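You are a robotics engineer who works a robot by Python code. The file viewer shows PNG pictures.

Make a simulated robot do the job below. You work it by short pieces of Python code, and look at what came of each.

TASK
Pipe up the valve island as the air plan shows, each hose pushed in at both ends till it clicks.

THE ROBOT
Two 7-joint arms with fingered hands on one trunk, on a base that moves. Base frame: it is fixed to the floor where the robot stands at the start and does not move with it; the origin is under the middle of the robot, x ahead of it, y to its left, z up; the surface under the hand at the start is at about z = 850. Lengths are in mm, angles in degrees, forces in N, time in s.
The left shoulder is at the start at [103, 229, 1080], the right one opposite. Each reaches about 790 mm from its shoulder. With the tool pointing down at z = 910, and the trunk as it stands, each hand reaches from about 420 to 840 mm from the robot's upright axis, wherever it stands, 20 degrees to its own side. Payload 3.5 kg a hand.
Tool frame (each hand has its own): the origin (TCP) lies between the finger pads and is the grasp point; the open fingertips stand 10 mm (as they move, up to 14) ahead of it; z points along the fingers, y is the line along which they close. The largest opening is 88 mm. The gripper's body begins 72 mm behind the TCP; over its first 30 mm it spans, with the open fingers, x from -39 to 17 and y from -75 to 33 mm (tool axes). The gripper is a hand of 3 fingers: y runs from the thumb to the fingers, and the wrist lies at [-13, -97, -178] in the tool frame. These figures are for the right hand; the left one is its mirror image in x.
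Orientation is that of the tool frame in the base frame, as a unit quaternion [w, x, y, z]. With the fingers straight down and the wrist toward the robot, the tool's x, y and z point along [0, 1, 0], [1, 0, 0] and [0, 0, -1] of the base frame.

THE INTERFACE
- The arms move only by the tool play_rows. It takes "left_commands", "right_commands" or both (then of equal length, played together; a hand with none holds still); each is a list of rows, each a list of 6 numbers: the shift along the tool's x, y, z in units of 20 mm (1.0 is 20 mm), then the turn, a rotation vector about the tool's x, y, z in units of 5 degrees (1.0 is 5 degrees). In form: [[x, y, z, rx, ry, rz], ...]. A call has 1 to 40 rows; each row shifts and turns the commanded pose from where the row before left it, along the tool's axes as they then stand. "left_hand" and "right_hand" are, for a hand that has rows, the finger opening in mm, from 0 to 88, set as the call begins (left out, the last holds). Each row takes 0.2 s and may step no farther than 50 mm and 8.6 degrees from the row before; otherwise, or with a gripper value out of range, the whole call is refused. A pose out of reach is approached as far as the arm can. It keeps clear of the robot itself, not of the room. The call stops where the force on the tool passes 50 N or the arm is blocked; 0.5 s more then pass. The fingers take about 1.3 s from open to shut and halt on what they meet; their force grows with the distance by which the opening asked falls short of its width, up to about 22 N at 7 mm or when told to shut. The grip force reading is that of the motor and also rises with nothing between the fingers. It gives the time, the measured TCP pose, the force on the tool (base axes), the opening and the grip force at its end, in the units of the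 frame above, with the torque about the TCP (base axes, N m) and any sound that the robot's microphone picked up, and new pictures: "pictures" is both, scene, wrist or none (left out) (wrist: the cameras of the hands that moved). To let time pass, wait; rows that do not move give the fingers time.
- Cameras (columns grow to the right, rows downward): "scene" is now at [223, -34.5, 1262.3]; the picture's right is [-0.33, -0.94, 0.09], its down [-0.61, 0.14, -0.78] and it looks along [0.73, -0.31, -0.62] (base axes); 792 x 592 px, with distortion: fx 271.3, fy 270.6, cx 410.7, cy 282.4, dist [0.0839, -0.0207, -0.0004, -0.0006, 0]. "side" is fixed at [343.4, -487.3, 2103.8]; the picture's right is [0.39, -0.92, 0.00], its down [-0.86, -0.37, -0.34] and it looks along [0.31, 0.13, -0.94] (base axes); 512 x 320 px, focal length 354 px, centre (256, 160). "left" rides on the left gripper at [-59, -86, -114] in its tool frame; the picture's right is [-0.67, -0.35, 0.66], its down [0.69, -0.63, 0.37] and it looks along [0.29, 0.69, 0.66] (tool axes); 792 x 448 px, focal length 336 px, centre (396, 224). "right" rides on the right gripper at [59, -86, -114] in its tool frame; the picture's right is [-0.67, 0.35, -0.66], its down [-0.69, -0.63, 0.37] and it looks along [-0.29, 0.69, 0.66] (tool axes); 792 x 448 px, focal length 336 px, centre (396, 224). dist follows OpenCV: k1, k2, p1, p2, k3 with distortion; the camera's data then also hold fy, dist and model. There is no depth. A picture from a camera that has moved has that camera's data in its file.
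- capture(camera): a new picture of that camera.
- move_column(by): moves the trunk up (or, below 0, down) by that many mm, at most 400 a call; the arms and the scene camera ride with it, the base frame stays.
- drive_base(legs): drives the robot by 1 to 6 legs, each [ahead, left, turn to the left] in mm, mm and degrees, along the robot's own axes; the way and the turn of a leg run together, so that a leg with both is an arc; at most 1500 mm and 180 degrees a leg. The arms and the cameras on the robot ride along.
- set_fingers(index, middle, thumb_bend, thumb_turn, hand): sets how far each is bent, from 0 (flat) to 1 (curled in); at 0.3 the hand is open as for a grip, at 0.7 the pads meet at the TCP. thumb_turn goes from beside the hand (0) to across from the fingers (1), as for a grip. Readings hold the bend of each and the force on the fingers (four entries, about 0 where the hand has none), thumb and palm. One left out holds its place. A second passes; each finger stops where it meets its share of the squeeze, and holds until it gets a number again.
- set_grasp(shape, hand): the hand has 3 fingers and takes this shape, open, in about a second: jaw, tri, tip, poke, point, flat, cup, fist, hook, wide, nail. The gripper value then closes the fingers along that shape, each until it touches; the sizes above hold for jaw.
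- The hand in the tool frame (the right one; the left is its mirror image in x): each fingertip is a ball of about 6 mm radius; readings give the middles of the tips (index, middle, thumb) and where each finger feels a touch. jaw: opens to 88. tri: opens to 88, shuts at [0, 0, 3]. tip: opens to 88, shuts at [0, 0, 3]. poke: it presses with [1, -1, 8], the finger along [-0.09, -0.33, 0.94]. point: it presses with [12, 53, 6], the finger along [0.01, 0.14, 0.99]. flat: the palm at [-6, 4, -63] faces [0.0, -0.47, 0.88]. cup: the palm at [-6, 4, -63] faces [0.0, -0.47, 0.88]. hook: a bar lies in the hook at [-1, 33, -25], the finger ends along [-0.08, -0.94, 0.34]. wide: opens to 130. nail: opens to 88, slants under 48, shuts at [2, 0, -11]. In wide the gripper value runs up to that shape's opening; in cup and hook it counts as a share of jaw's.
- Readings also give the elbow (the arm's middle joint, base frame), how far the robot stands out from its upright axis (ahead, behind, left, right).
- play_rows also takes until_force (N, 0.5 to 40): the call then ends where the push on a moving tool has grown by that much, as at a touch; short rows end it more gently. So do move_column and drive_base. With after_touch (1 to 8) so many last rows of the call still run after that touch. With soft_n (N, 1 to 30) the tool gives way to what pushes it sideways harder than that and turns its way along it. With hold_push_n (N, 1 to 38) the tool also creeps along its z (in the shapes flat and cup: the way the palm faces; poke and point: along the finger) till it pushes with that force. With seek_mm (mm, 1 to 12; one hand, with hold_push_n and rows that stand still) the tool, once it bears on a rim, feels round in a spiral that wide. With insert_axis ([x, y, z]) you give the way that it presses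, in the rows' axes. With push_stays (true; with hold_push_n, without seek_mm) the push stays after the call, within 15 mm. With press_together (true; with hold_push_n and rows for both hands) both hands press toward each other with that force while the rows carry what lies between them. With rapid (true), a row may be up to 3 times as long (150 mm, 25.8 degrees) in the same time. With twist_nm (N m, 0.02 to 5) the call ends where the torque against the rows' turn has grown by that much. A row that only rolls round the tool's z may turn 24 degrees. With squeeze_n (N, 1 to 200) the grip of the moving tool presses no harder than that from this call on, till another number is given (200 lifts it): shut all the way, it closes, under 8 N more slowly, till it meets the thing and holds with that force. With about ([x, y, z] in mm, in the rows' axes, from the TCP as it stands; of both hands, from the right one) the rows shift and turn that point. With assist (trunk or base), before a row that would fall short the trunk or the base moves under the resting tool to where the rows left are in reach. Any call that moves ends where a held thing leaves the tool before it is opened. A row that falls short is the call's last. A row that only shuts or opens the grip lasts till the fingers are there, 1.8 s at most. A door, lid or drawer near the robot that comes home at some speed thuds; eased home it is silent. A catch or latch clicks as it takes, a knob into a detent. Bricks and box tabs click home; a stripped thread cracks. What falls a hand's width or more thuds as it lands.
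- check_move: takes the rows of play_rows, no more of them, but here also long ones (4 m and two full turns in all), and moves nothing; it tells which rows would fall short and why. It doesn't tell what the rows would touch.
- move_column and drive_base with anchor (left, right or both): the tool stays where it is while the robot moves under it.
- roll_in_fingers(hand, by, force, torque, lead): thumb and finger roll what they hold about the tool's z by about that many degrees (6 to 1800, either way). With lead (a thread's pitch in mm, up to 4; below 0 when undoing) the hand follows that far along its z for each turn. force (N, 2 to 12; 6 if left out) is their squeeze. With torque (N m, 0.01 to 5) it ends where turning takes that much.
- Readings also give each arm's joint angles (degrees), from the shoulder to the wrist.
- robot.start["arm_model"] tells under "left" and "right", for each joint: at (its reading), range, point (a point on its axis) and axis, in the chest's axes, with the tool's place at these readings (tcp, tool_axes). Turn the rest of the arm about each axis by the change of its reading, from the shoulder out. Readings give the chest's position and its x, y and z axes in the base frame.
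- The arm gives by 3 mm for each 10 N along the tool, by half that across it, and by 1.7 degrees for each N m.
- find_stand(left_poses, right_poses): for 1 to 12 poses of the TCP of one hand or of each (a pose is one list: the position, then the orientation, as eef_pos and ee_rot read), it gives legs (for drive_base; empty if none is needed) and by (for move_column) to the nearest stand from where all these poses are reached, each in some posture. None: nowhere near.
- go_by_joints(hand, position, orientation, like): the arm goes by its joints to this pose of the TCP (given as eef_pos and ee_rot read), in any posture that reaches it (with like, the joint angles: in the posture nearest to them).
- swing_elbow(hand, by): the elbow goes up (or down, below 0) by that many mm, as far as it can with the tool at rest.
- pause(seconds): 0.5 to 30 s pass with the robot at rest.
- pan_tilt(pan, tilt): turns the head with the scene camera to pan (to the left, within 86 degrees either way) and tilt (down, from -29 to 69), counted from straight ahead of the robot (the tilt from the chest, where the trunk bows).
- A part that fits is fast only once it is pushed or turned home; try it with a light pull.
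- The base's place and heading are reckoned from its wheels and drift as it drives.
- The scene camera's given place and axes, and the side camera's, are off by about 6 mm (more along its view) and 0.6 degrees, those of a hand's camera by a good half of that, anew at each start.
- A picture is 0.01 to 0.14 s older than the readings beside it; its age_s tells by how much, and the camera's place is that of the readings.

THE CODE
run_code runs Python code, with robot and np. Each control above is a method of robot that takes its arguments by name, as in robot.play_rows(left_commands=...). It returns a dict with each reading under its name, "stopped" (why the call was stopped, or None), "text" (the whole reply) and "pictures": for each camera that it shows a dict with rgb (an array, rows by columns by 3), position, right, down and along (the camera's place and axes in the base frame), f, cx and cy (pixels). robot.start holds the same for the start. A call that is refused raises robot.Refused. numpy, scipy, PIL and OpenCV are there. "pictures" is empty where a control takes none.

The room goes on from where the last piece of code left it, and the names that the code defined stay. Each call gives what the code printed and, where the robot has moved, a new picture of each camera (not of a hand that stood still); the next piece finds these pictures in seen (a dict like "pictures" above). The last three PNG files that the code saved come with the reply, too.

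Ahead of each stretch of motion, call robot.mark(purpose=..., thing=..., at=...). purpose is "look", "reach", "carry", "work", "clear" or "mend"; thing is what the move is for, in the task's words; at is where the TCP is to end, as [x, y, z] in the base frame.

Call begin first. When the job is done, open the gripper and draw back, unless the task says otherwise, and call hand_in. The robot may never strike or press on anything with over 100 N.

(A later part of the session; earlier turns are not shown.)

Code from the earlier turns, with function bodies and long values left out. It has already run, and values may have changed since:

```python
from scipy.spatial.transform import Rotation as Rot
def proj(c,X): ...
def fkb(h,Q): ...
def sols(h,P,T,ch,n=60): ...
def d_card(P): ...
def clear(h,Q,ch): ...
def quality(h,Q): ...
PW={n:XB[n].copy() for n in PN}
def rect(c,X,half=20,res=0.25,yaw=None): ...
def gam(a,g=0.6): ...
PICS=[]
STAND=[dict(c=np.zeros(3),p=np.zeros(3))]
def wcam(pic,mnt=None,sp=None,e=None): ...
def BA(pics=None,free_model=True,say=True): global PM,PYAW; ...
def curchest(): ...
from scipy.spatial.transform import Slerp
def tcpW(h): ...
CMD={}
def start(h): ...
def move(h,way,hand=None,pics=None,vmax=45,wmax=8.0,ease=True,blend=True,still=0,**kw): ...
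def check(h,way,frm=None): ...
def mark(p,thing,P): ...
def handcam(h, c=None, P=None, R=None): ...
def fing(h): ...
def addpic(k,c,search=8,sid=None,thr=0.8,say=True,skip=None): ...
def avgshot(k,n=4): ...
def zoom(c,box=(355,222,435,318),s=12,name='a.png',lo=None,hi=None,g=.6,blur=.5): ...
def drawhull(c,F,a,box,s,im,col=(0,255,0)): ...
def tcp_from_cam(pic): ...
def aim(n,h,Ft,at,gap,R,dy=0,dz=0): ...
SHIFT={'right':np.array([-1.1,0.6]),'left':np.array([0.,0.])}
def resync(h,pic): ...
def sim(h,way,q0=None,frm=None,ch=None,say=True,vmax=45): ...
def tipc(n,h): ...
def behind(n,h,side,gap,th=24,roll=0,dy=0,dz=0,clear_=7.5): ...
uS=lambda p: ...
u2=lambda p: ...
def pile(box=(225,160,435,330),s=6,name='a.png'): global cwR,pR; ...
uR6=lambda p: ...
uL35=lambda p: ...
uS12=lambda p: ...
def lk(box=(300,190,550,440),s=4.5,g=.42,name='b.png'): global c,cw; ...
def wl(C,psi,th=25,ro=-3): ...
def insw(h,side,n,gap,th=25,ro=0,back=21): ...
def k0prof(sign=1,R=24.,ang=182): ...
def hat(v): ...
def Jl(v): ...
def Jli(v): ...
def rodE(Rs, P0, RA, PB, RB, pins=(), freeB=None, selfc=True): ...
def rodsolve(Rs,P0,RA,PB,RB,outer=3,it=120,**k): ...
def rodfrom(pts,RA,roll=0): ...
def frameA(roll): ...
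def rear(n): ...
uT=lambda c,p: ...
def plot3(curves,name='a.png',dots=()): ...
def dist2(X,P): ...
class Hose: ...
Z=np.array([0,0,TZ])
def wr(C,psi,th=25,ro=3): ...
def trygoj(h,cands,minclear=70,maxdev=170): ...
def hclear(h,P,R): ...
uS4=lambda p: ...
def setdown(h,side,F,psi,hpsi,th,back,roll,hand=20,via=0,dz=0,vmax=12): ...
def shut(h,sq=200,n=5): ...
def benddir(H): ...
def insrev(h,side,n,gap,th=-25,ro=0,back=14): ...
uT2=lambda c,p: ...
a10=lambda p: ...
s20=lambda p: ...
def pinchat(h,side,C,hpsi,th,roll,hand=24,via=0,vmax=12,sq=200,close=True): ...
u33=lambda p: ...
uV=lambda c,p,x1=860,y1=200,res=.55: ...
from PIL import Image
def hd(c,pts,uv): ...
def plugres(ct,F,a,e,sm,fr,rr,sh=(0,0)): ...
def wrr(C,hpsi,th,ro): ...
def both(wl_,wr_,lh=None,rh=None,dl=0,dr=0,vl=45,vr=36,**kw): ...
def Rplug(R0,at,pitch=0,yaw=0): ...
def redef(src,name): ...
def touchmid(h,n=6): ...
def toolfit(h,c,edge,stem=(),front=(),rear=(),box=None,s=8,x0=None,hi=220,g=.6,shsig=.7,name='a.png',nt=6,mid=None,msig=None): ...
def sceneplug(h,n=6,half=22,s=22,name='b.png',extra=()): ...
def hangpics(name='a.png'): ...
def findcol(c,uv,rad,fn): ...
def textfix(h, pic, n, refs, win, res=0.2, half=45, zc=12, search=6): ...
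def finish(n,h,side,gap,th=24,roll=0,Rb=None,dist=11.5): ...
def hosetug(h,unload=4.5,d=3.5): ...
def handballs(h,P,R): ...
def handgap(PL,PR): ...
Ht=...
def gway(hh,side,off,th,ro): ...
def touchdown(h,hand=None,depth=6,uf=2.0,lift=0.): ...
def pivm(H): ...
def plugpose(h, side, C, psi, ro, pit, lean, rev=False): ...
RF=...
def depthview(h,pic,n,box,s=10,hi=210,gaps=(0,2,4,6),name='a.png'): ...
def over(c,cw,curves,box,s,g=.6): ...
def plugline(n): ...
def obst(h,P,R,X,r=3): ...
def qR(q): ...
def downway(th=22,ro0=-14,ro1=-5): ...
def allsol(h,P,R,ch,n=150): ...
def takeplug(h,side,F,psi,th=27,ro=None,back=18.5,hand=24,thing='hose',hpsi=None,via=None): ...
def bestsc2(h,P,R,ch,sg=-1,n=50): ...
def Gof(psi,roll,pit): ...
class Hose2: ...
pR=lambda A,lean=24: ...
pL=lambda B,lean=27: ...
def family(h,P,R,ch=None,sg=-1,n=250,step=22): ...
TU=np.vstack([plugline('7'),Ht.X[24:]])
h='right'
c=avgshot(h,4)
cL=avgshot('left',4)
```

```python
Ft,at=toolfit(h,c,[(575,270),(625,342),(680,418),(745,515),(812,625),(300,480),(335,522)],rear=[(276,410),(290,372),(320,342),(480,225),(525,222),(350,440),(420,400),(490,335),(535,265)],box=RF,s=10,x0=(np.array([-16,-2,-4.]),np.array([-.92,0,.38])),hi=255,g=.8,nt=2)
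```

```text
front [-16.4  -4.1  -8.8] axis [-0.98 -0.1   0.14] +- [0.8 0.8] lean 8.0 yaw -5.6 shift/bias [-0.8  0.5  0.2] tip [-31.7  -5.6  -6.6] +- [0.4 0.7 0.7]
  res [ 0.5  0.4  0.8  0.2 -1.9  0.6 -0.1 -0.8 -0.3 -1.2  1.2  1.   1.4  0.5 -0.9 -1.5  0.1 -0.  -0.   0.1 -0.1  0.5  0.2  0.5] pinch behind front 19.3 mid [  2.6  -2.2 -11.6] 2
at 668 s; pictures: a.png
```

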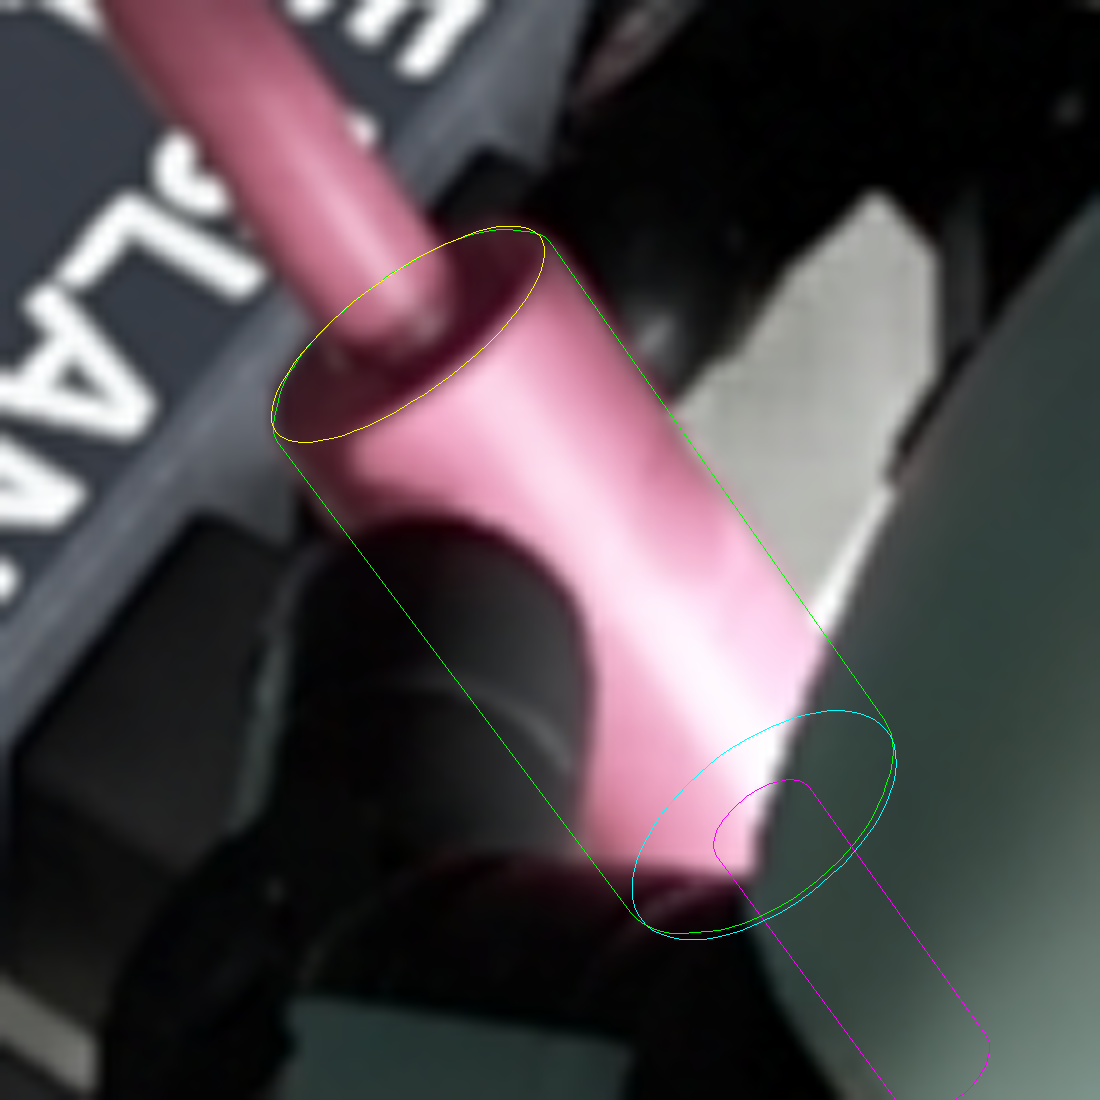

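```python
wayR=[pR((708,-405,235,0,-18,36),8),pR((726,-428,150,0,-22,24),8),pR((740,-426,88,-2,-24,16),8),pR((744,-398,56,-4,-18,12),8)]
wayL=[pL((660,-150,280,10,15,38)),pL((645,-200,232,12,18,42))]
sim('right',wayR); sim('left',wayL); print(check('right',wayR),check('left',wayL),handgap(wayL[-1],wayR[-1]))
for w in wayR: print(hclear('right',*w),obst('right',*w,TU))
family('right',*wayR[-1],n=120,step=35)
```

```text
0 q [ 102   92 -103  105  112  -33  -62] minscore 30 lim 30 arm 168 hand 68 body 312
1 q [ 81  82 -86  90 115 -47 -62] minscore 43 lim 43 arm 93 hand 41 body 313
2 q [ 79  71 -89  78 118 -51 -62] minscore 45 lim 46 arm 45 hand 24 body 306
3 q [ 80  65 -96  71 131 -47 -70] minscore 32 lim 33 arm 32 hand 32 body 300
0 q [  89   17  -63  102   57 -109   28] minscore 37 lim 37 arm 237 hand 174 body 149
1 q [ 103    8  -84   91   61 -105   46] minscore 31 lim 31 arm 285 hand 178 body 161
('every row is in reach', 7) ('every row is in reach', 4) 142.0
[ 98. 105.  88. 103. 121. 119.  68. 123.] 82.0
[ 44.  50.  47.  79. 101.  96.  62.  48.] 1.0
[28. 46. 65. 85. 79. 78. 85. 21.] -2.0
[46. 68. 71. 78. 72. 73. 78. 29.] -3.0
    [  97   60 -128   71  161  -35  -91] arm 39 hand 32 lim 3 body 284 elbow [ 461. -462. 1256.]
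    [ 77  65 -90  71 128 -50 -67] arm 31 hand 32 lim 36 body 301 elbow [ 435. -499. 1198.]
    [ 53  57 -42  71 105 -76 -55] arm 27 hand 32 lim 51 body 294 elbow [ 414. -498. 1106.]
    [  43   36   -5   70   86 -104  -52] arm 35 hand 32 lim 50 body 249 elbow [ 413. -440. 1026.]
    [  52    8   41   71   51 -128  -67] arm 64 hand 32 lim 31 body 175 elbow [ 447. -311. 1006.]
    [  71   -4   79   71   11 -120  -95] arm 82 hand 32 lim 19 body 183 elbow [ 483. -239. 1068.]
    [  92   -1  117   71  -29  -98 -122] arm 87 hand 32 lim 22 body 196 elbow [ 510. -223. 1159.]
at 670 s; pictures: scene, side
```

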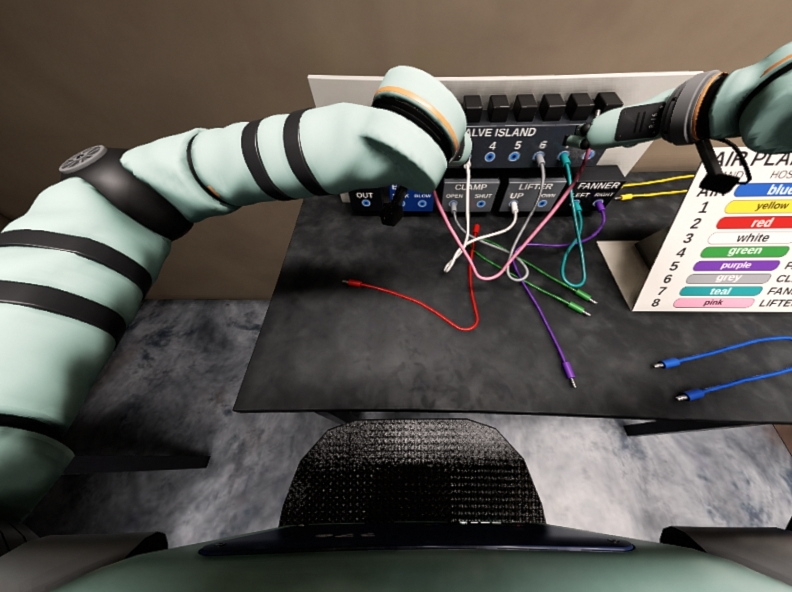

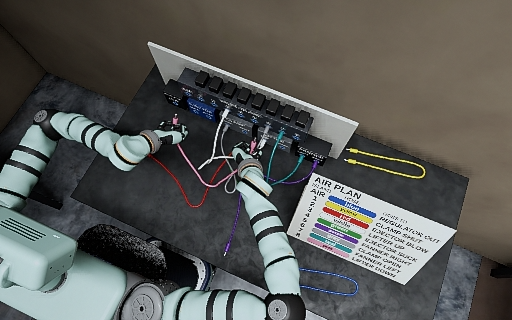

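```python
mark('carry','pink hose',wayR[-1][0])
r=both(wayL,wayR,vl=22,vr=28); fing('left'); fing('right')
c=avgshot(h,2); zoom(c,RF,10,'a.png',hi=230,g=.7)
```

```text
left t=673.9 P=[ 655.6 -198.6 1079.6] F=[ 0.3 -1.  -0.3] M=[-0.02 -0.03 -0.04] w=8.1 g=9.9 q=[  88    5  -70   91   50 -114   34] el=[ 499.   91. 1154.] err=[ 0.4 -2.5 -0.9] 0.4deg
right t=673.9 P=[ 749.  -402.3  896.8] F=[ 0.6  0.6 -1.2] M=[-0.02 -0.04  0.  ] w=6.8 g=9.7 q=[  85   65 -104   74  135  -43  -72] el=[ 442. -492. 1229.] err=[ 0.  -1.8 -0.5] 0.3deg
  tips [[-2.7, 9.6, -10.1], [7.1, -2.3, -48.4], [-2.8, -13.2, -12.2]] ff [7.4, 0.0, 0.0, 0.0, 7.4, 0.0] touch [[-3.6, 5.1, -10.5], None, [-2.3, -9.3, -12.9]]
  tips [[3.2, 8.5, -10.1], [-7.7, -1.3, -49.9], [2.2, -13.0, -11.9]] ff [10.1, 0.0, 0.1, 0.0, 10.2, 0.0] touch [[3.1, 4.6, -9.8], None, [2.6, -9.6, -10.6]]
at 674 s; pictures: scene, right, left, side, a.png
```

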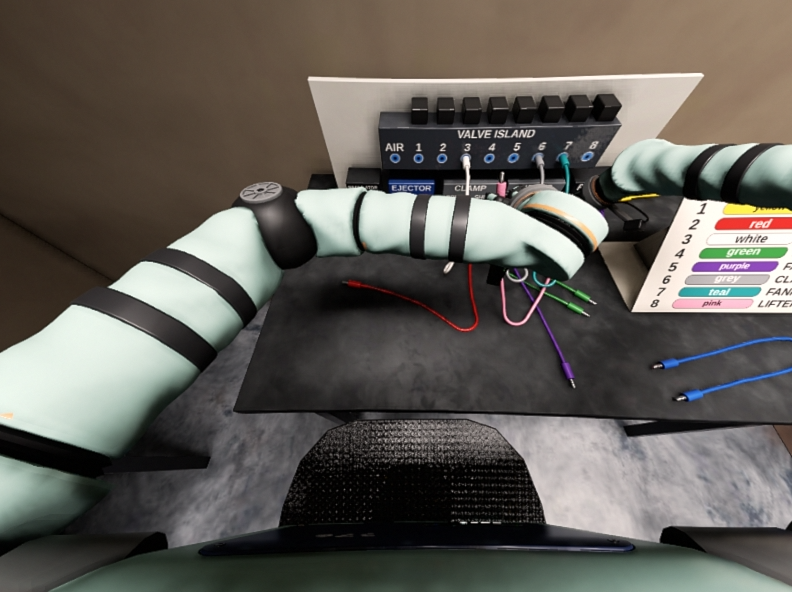

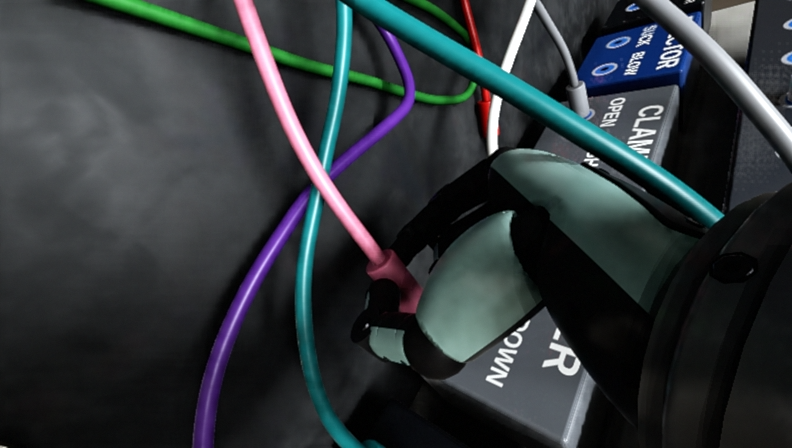

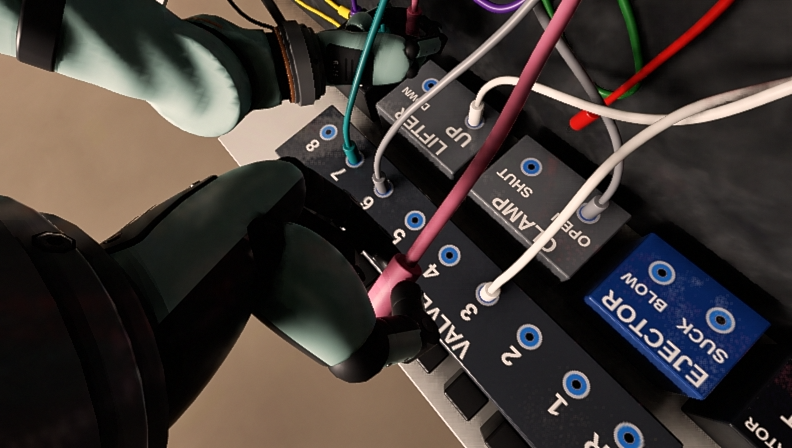

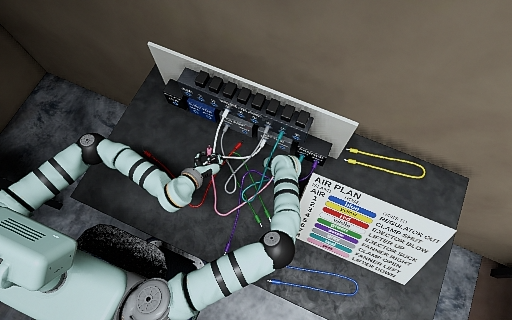

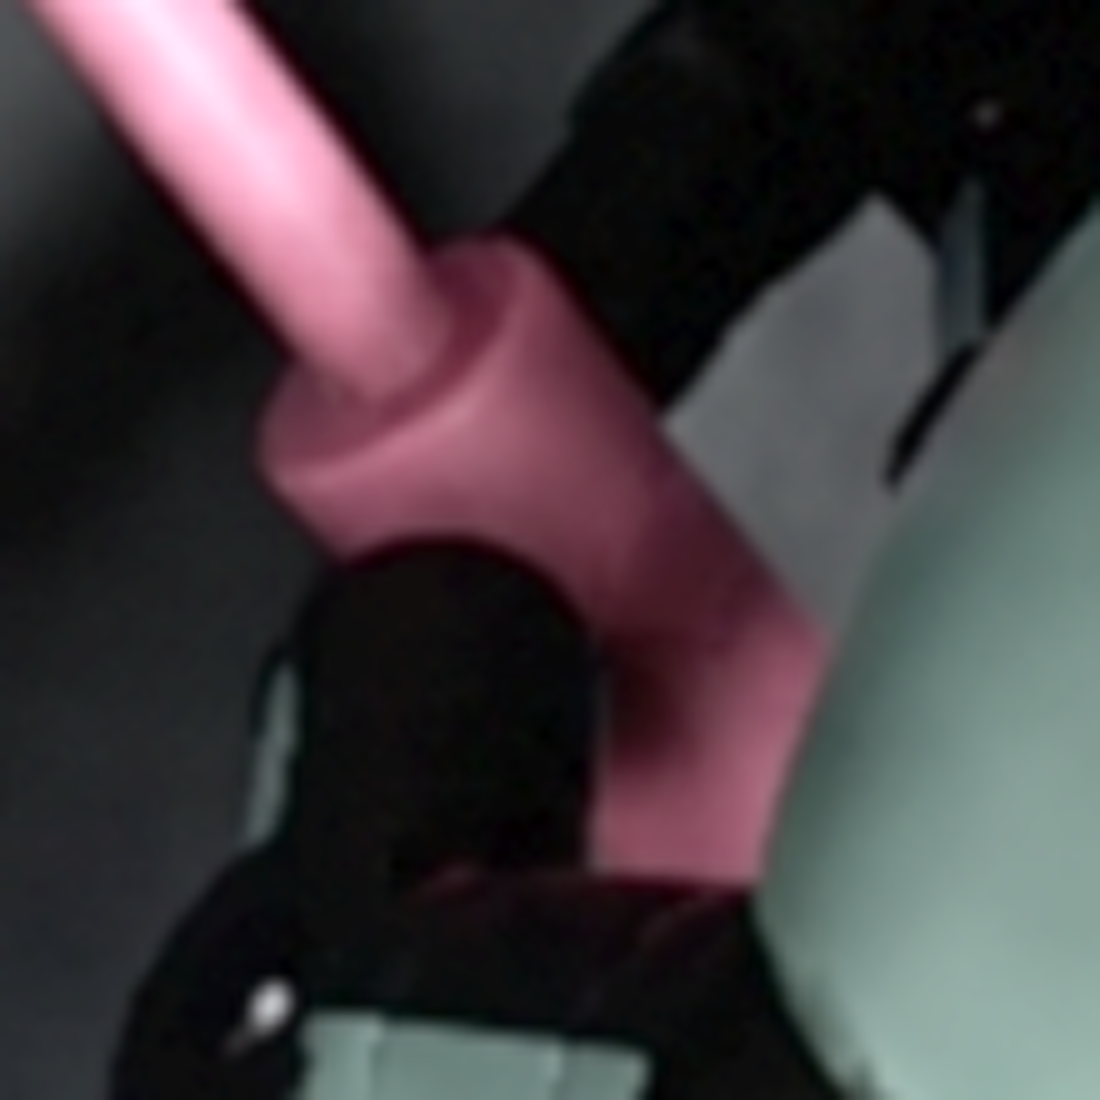

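```python
c=avgshot(h,4); pic=addpic(h,c,search=12,thr=.7); cL=avgshot('left',4); picL=addpic('left',cL,search=10); sid=len(STAND)-1
BA([p for p in PICS if p['s']==sid],free_model=False); resync(h,pic)
Ft,at=toolfit(h,c,[(560,290),(612,358),(665,432),(745,530),(822,632),(280,500),(330,558)],rear=[(258,452),(272,405),(300,368),(445,252),(500,235),(300,492),(380,450),(460,385),(520,290)],box=RF,s=10,x0=(Ft,at),hi=230,g=.7,nt=1)
tipc('DOWN',h)
cs=avgshot('side',4); zoom(cs,(250,120,350,220),10,'b.png',hi=255,g=.8)
cS=avgshot('scene',3); zoom(cS,(560,110,760,260),6,'c.png',hi=255,g=.7)
```

```text
right 2 ports; offset [ 0.   1.1 -1.1] spread [0.  0.2 0. ] ncc 0.91 {'SUCK': ([1.3, -1.1], 0.91, 1.0), 'BLOW': ([0.9, -1.1], 0.93, 1.0)}
left 9 ports; offset [0.  0.1 0.2] spread [0.  1.1 0.4] ncc 0.94 
rms 0.37 panel [ 827.05   -1.04 1027.82  902.8 ] +- [0. 0. 0. 0.] pitch -49.97 stand [ 7.9   4.97 -0.88] +- [0.7  1.17 0.11]
front [-16.9  -3.1  -8. ] axis [-0.99 -0.02  0.14] +- [0.8 0.8] lean 7.9 yaw -1.4 shift/bias [-0.9  0.5  0.4] tip [-32.2  -3.4  -5.8] +- [0.4 0.7 0.8]
  res [ 1.1  0.7 -0.5 -0.1 -0.9  0.2  0.2  0.1 -0.3 -1.   0.3  2.3  2.4 -0.2 -0.6 -0.5 -0.2  0.   0.1  0.2  0.6  0.  -0.1  0.7] pinch behind front 19.8 mid [  2.8  -2.5 -10.2] 1
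  tip (est) rel port [-46.6 -19.7  10.5] heading -4.4 pitch 12.6
at 675 s; pictures: a.png, b.png, c.png
```

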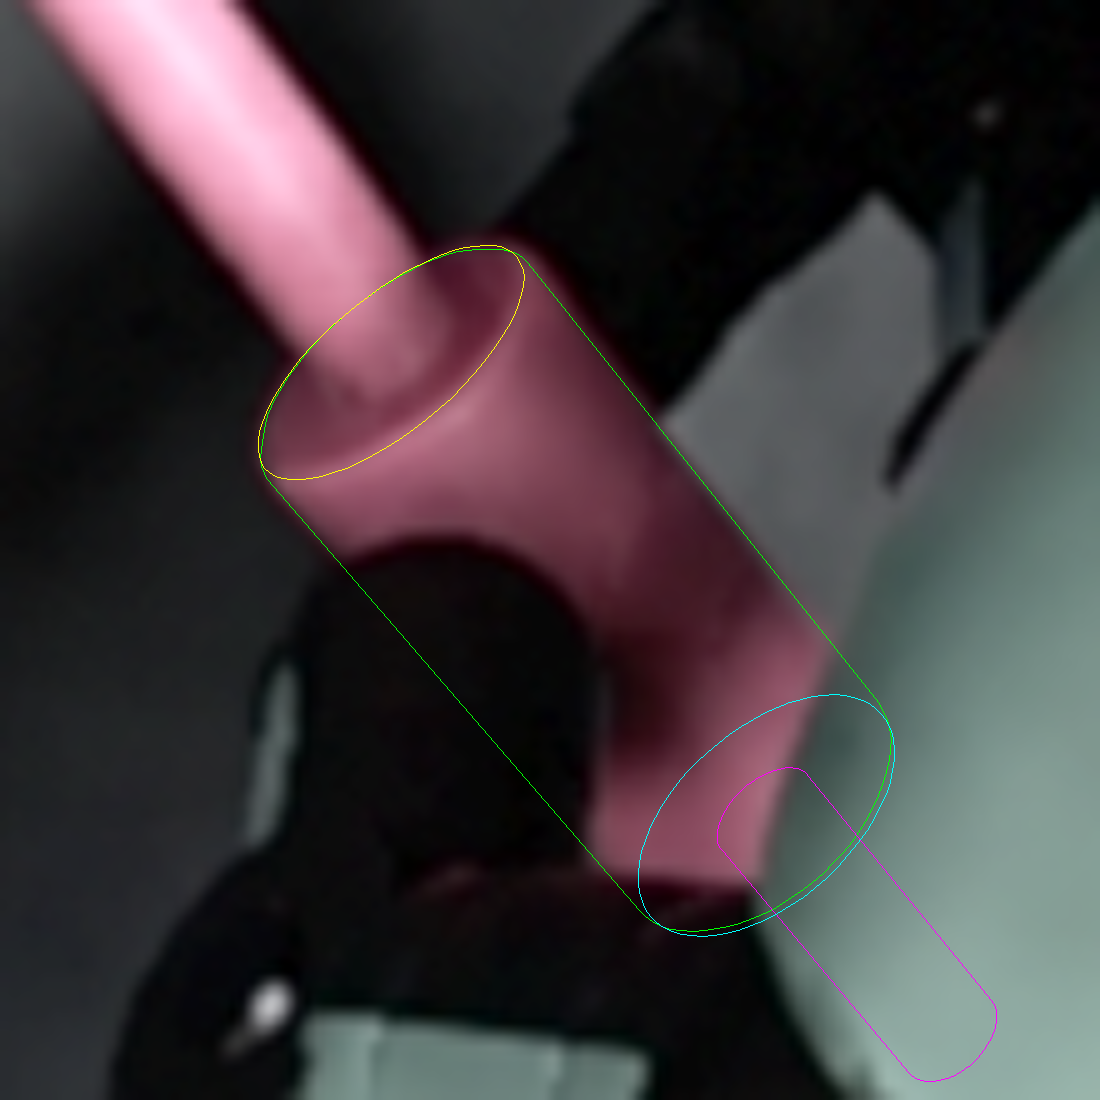

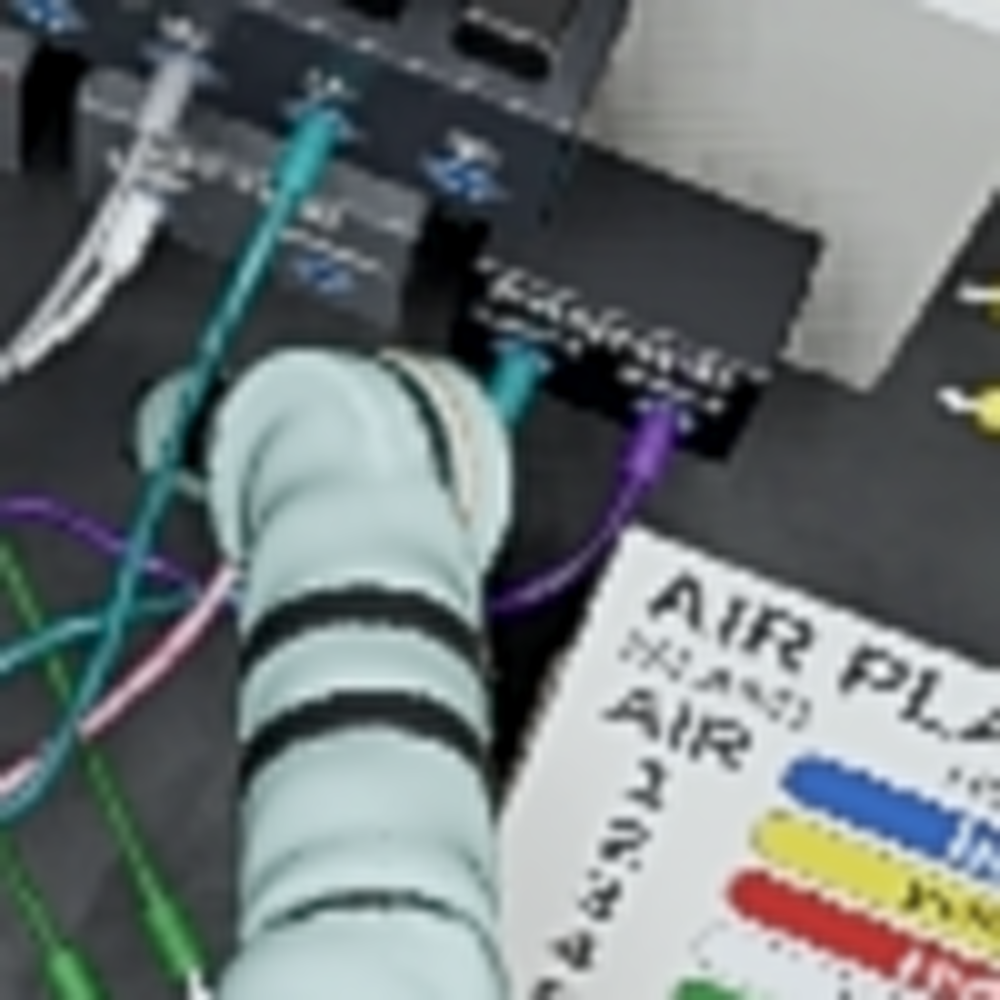

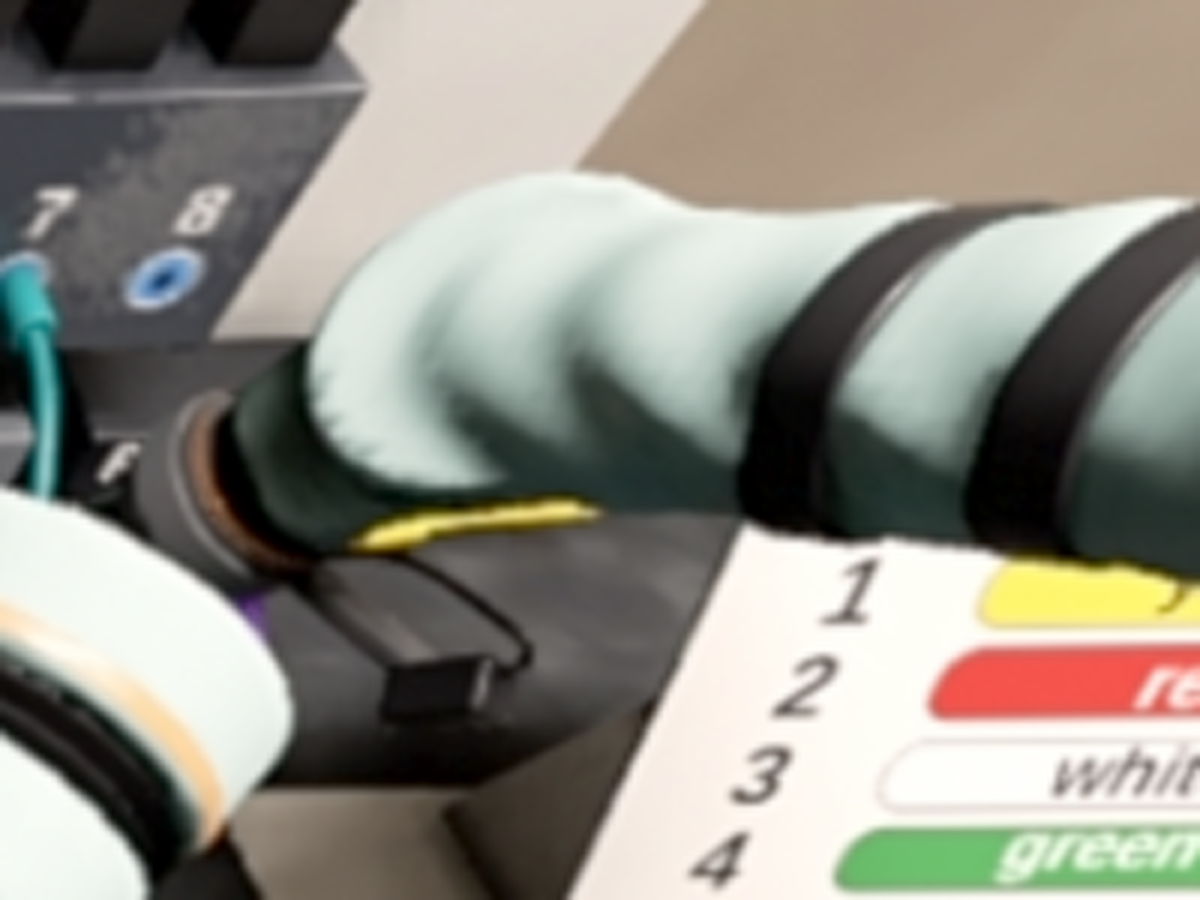

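```python
P,R=start(h)
def rollby(R,at,d): return Rot.from_rotvec(np.radians(d)*(R@at)).as_matrix()@R
for pit in (6,9):
  for dr in (6,10,14):
    R3=rollby(Rplug(R,at,pit,0),at,dr); way=[aim('DOWN',h,Ft,at,g_,R3) for g_ in (8,-8)]
    q,o=sim(h,way,say=False); e,e2,b=clear(h,q[None],curchest())
    print(pit,dr,'q',q.round(),'arm',e.round(),'hand',hclear(h,*way[1]),'p7',obst(h,*way[1],plugline('7'),7),obst(h,*way[1],Ht.X[-6:]))
for ro in (-12,-8,-4):
    w=behind('DOWN',h,1,-2,24,ro); q,o=sim(h,[way[1],w],say=False); e,e2,b=clear(h,q[None],curchest())
    print('finish',ro,q.round(),'arm',e.round(),hclear(h,*w),'p7',obst(h,*w,plugline('7'),7),obst(h,*w,Ht.X[-6:]))
```

```text
6 6 q [ 79.  40. -90.  22. 158. -78. -87.] arm [33.] hand [74. 65.  4. 20. 15. 20. 17.  5.] p7 -0.0 3.0
6 10 q [ 77.  37. -84.  14. 160. -84. -89.] arm [27.] hand [71. 65.  4. 20. 15. 21. 17.  4.] p7 7.0 10.0
6 14 q [ 76.  36. -78.  10. 161. -89. -91.] arm [19.] hand [69. 64.  4. 20. 15. 21. 17.  6.] p7 14.0 17.0
9 6 q [ 77.  45. -86.  33. 150. -71. -86.] arm [26.] hand [73. 71.  9. 22. 17. 21. 19. 14.] p7 2.0 3.0
9 10 q [ 76.  43. -85.  27. 156. -75. -90.] arm [18.] hand [70. 70.  9. 22. 18. 22. 19. 13.] p7 9.0 10.0
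9 14 q [ 75.  39. -80.  17. 161. -82. -93.] arm [14.] hand [68. 69.  9. 22. 18. 22. 19. 14.] p7 16.0 17.0
finish -12 [ 76.  55. -89.  51. 147. -56. -91.] arm [13.] [61. 88. 29. 39. 33. 33. 30. 34.] p7 13.0 1.0
finish -8 [ 77.  54. -91.  49. 156. -57. -96.] arm [4.] [58. 85. 29. 39. 33. 33. 30. 26.] p7 18.0 9.0
finish -4 [ 75.  54. -88.  46. 161. -60. -99.] arm [-5.] [57. 82. 29. 39. 33. 33. 30. 20.] p7 24.0 16.0
at 675 s; pictures: none, as the robot has not moved
```

```python
R3=rollby(Rplug(R,at,11.5,1),at,7); P3,_=aim('DOWN',h,Ft,at,7,R3)
way=[((P+P3)/2+[0,5,1],Slerp([0,1],Rot.from_matrix([R,R3]))(.45).as_matrix()),(P3,R3)]
sim(h,way+[aim('DOWN',h,Ft,at,-8,R3)]); print(hclear(h,P3,R3),obst(h,P3,R3,TU),check(h,way+[aim('DOWN',h,Ft,at,-12,R3)]))
mark('carry','pink hose',P3)
r=move(h,way,vmax=13,wmax=3); fing(h)
def look2(h,n,box=RF,hi=230,g=.7,other='left',half=24,s2=20):
    global c,pic,cL,picL,sid
    sid=len(STAND)-1; c=avgshot(h,4); pic=addpic(h,c,search=12,thr=.7)
    if other: cL=avgshot(other,4); picL=addpic(other,cL,search=10)
    BA([p for p in PICS if p['s']==sid][-10:],free_model=False)
    if len(pic['obs']): resync(h,pic)
    tipc(n,h); ct=handcam(h,c,np.zeros(3),np.eye(3)); ct['cx']-=SHIFT[h][0]; ct['cy']-=SHIFT[h][1]
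    Image.fromarray(drawhull(ct,Ft,at,box,10,zoom(c,box,10,None,hi=hi,g=g))).save('a.png')
    if other:
        P,R=start(h); cw_=wcam(picL); u=proj(cw_,PW[n]-[12,0,0])[0]; bx=(int(u[0]-half),int(u[1]-half),int(u[0]+half),int(u[1]+half)); c2=dict(cw_); c2['cx']+=.5; c2['cy']+=.5
        im=zoom(cL,bx,s2,None,hi=200,g=.55); Image.fromarray(np.hstack([im,drawhull(c2,P+R@Ft,R@at,bx,s2,im.copy())])).save('b.png'); return cw_,bx
cwo,bxo=look2(h,'DOWN')
```

```text
0 q [ 80  59 -94  62 140 -51 -78] minscore 24 lim 24 arm 24 hand 38 body 293
1 q [ 76  53 -89  47 148 -61 -87] minscore 16 lim 16 arm 16 hand 28 body 284
2 q [ 75  47 -82  37 147 -67 -88] minscore 17 lim 17 arm 20 hand 13 body 276
[62. 89. 28. 39. 35. 38. 35. 35.] 3.0 ('every row is in reach', 2)
right t=676.5 P=[ 786.7 -386.1  888.7] F=[-0.5  0.1  0.6] M=[-0.02  0.   -0.01] w=6.9 g=9.6 q=[ 77  55 -89  52 147 -60 -86] el=[ 465. -464. 1176.] err=[-2.  -1.5  2.4] 0.3deg
   left_touch : [[-3.7, 5.0, -11.0], None, [-2.4, -8.9, -12.6]]
   right_touch : [[2.6, 5.3, -10.2], None, [1.6, -9.2, -11.2]]
   right joints allow a turn about the tool's z of : [80.0, -30.0]
  tips [[3.2, 8.5, -10.1], [-7.7, -1.3, -49.9], [2.2, -13.0, -11.9]] ff [10.2, 0.0, 0.0, 0.0, 10.2, 0.0] touch [[2.6, 5.3, -10.2], None, [1.6, -9.2, -11.2]]
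right 3 ports; offset [-0.  -2.6 -0.9] spread [0.  1.3 0. ] ncc 0.78 {'OUT': ([-3.8, -0.9], 0.78, 1.0), 'SUCK': ([-2.6, -0.8], 0.89, 1.0), 'BLOW': ([-2.1, -0.9], 0.91, 1.0)}
left 8 ports; offset [0.  0.2 0.1] spread [0.  0.4 0.2] ncc 0.93 
rms 0.38 panel [ 827.05   -1.04 1027.82  902.8 ] +- [0. 0. 0. 0.] pitch -49.97 stand [ 7.66  4.92 -0.87] +- [0.53 0.9  0.09]
  tip (est) rel port [-7.  -0.   0.5] heading 1.2 pitch 11.5
at 677 s; pictures: scene, right, side, a.png, b.png
```

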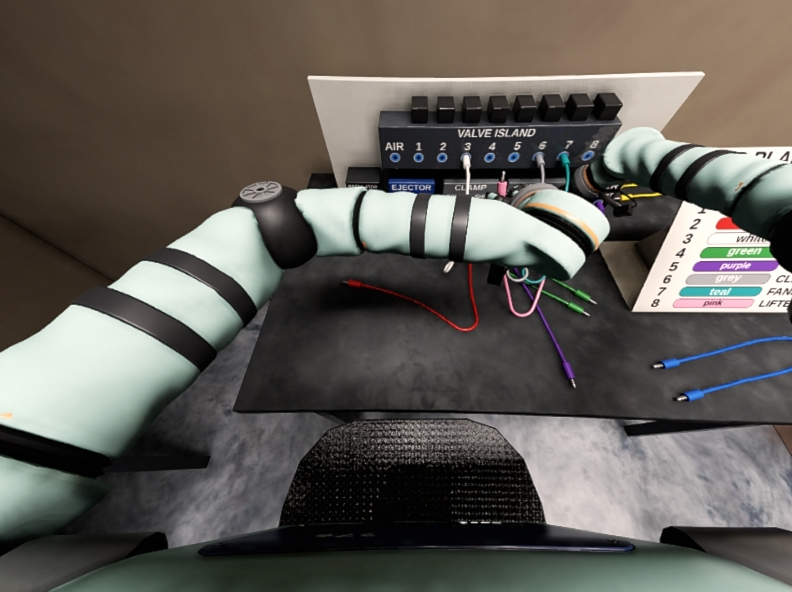

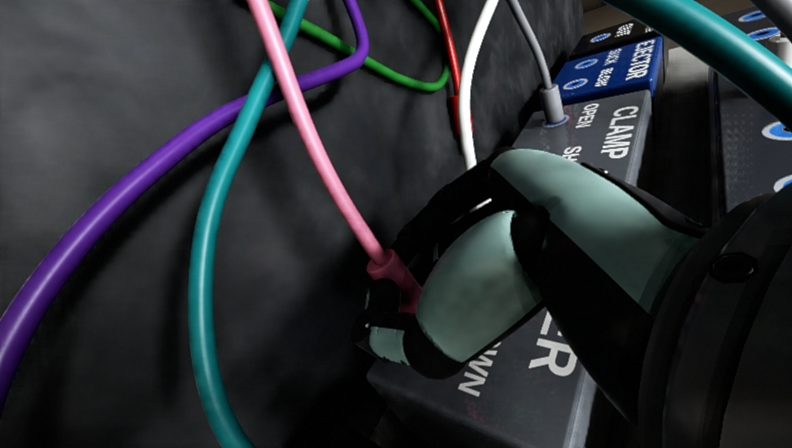

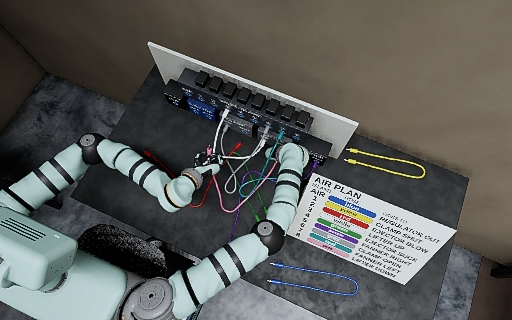

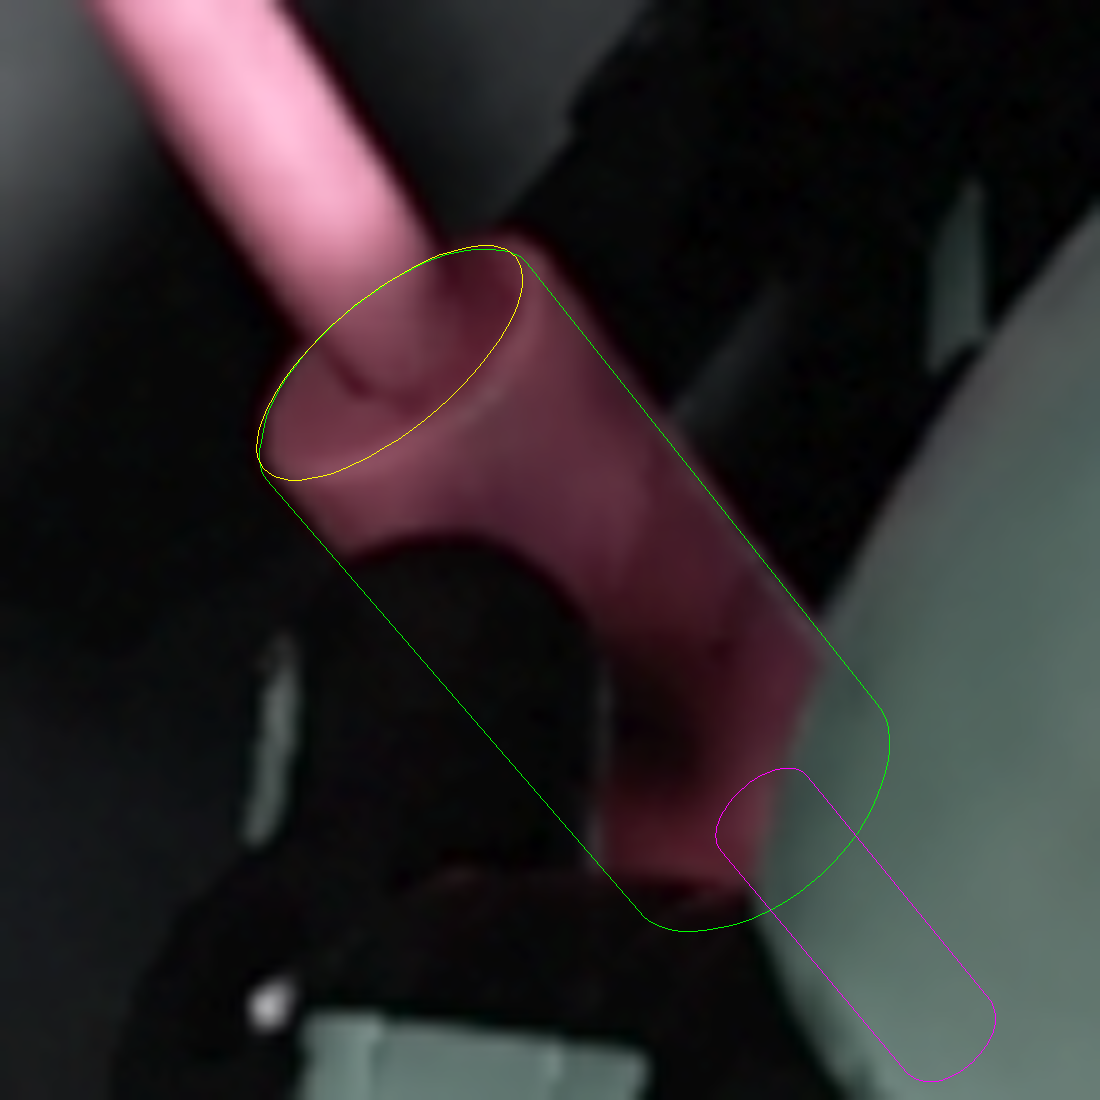

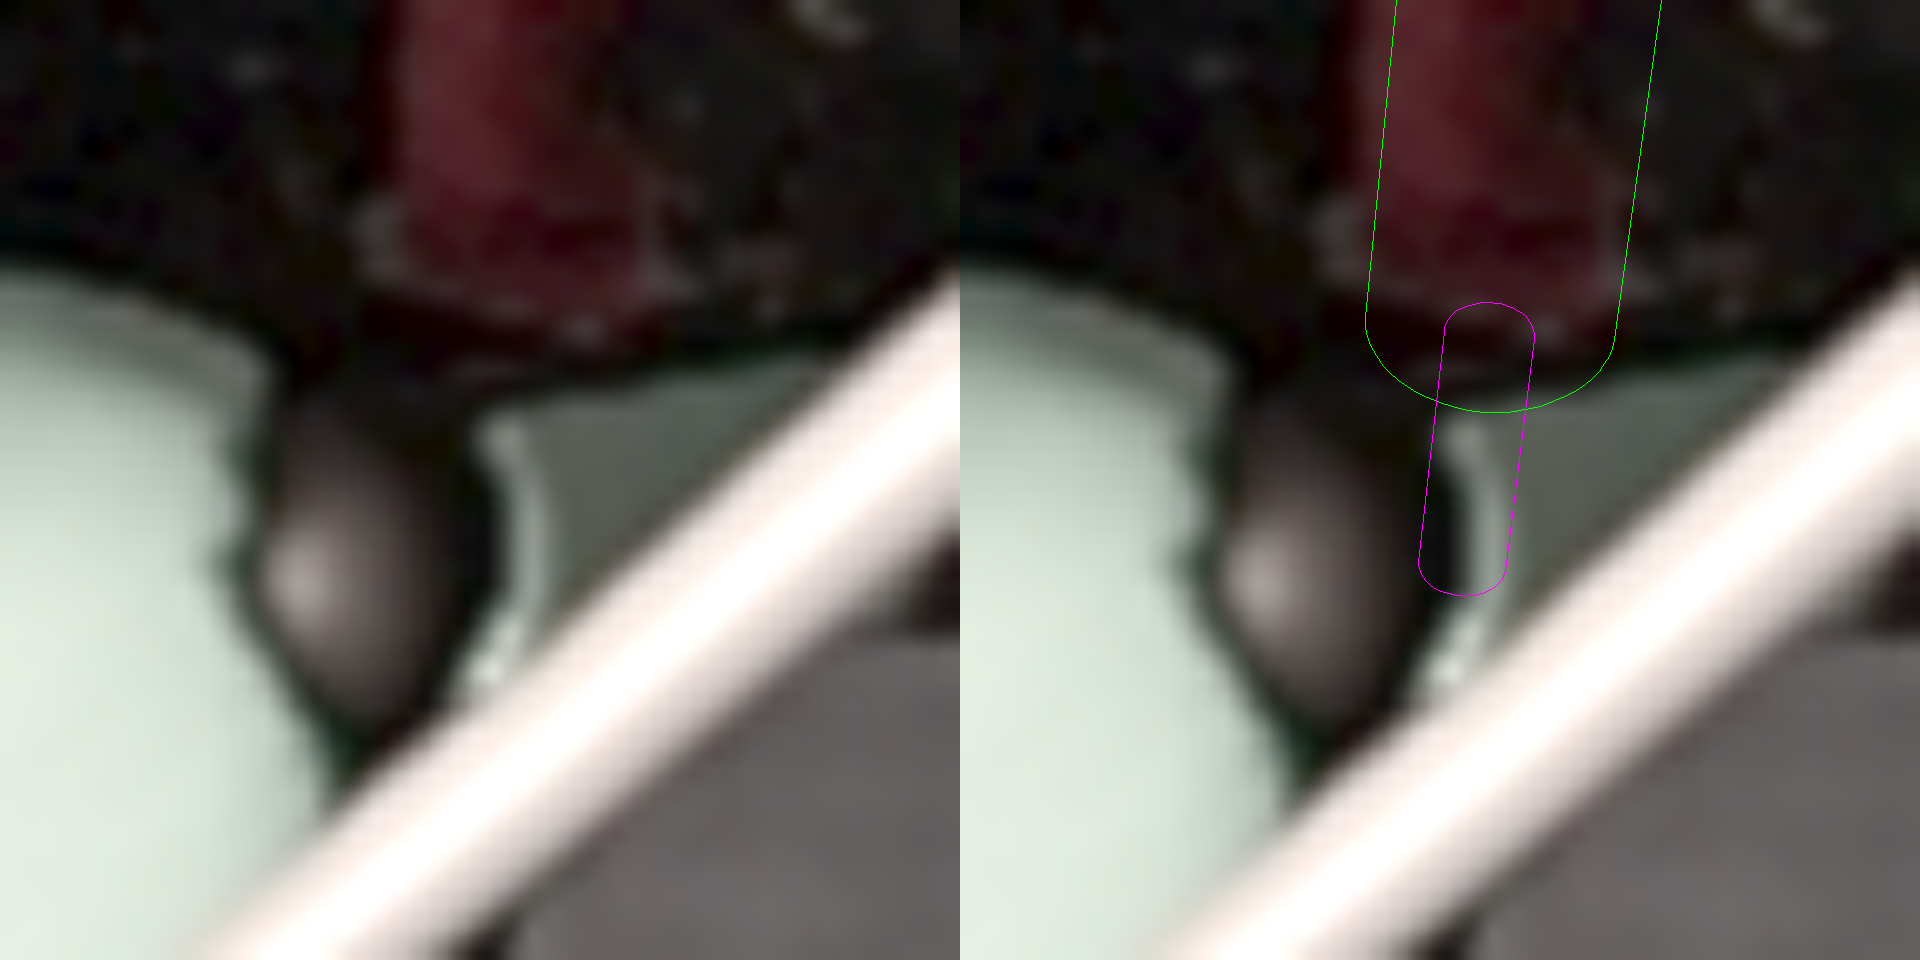

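```python
print([(i,p['k'],p['s'],'DOWN' in p['obs'],round(np.linalg.norm(wcam(p)['position']-PW['DOWN']))) for i,p in enumerate(PICS) if 'DOWN' in p['obs'] and p['k']!='scene'])
c=avgshot(h,6); zoom(c,RF,10,'a.png',hi=110,g=.6)
```

```text
[(1, 'right', 0, True, 738), (2, 'left', 0, True, 754), (5, 'left', 0, True, 844), (6, 'right', 0, True, 837), (10, 'right', 1, True, 753), (26, 'right', 2, True, 753), (27, 'left', 2, True, 729), (30, 'left', 2, True, 207), (31, 'left', 2, True, 214), (32, 'left', 2, True, 205), (38, 'left', 2, True, 211), (39, 'left', 2, True, 211), (77, 'left', 4, True, 577), (78, 'right', 4, True, 528), (84, 'right', 4, True, 529), (86, 'right', 4, True, 529), (87, 'right', 4, True, 529), (88, 'right', 4, True, 529), (90, 'right', 4, True, 528), (92, 'right', 4, True, 528), (93, 'right', 4, True, 528), (94, 'right', 4, True, 528), (95, 'right', 4, True, 528), (96, 'right', 4, True, 528), (97, 'right', 4, True, 528), (100, 'right', 4, True, 528), (101, 'right', 4, True, 528), (142, 'right', 8, True, 275), (150, 'right', 9, True, 293), (152, 'right', 9, True, 282), (155, 'right', 9, True, 280), (157, 'right', 9, True, 275), (158, 'right', 9, True, 272), (159, 'right', 9, True, 271), (160, 'right', 9, True, 272)]
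at 677 s; pictures: a.png
```

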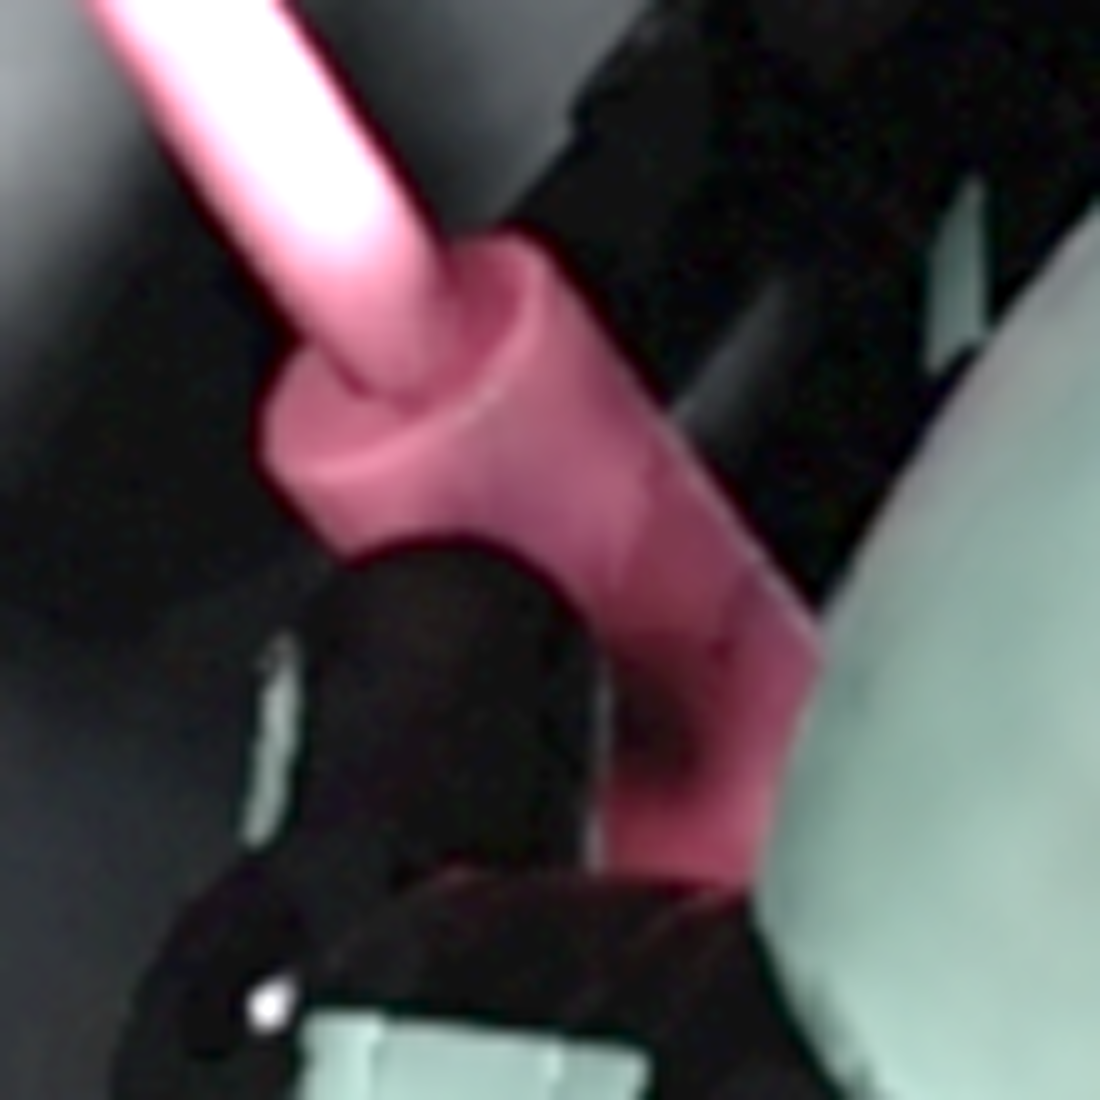

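```python
ims=[gam(rect(wcam(p),PW['DOWN']+[0,0,20],45,.2),.7) for p in (pic,PICS[31],PICS[158])]
Image.fromarray(np.hstack(ims)).save('b.png')
d=textfix(h,pic,'DOWN',[30,31,32,158,159],(0,26,10,52),zc=20); print(d)
BA([p for p in PICS if p['s']==sid][-10:],free_model=False); print(tcp_from_cam(pic)[0],CMD[h][0],tcpW(h)[0])
resync(h,pic)
Ft,at=toolfit(h,c,[(565,285),(615,352),(668,420),(745,525),(815,622),(283,500),(332,556)],rear=[(260,445),(270,400),(298,355),(450,245),(505,230),(300,480),(380,452),(465,412),(535,310)],box=RF,s=10,x0=(Ft,at),hi=110,g=.6,nt=2)
tipc('DOWN',h)
P,R=start(h); c2=dict(cwo); c2['cx']+=.5; c2['cy']+=.5; bx=(bxo[0],bxo[1]-22,bxo[2],bxo[3]-22); im=zoom(cL,bx,20,None,hi=120,g=.55); Image.fromarray(np.hstack([im,drawhull(c2,P+R@Ft,R@at,bx,20,im.copy())])).save('c.png')
```

```text
[[-0.8, -0.4, 0.94], [-0.8, -0.4, 0.97], [-0.8, -0.4, 0.97], [-0.8, -0.4, 0.9], [-0.8, -0.4, 0.9]]
[-0.8  -0.4   0.94]
rms 0.37 panel [ 827.05   -1.04 1027.82  902.8 ] +- [0. 0. 0. 0.] pitch -49.97 stand [ 7.63  4.65 -0.87] +- [0.53 0.87 0.08]
[ 789.35 -385.08  886.75] [ 788.65 -384.68  886.81] [ 786.49 -386.27  888.7 ]
front [-16.4  -2.2  -6.7] axis [-0.98  0.01  0.21] +- [0.8 0.8] lean 12.1 yaw 0.6 shift/bias [-0.9  0.4  0.7] tip [-31.5  -2.   -3.5] +- [0.4 0.7 0.7]
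  res [-0.2 -0.1  0.4  0.2 -0.3  0.8  0.3  0.6 -0.3 -0.7 -0.2  2.1  0.7 -1.6  1.1  0.4 -0.1 -0.1  0.1  0.4  0.4 -0.1 -0.1  1.4] pinch behind front 19.2 mid [  2.5  -2.2 -10.4] 2
  tip (est) rel port [-6.9  0.4 -1.8] heading 2.4 pitch 7.0
at 677 s; pictures: b.png, a.png, c.png
```

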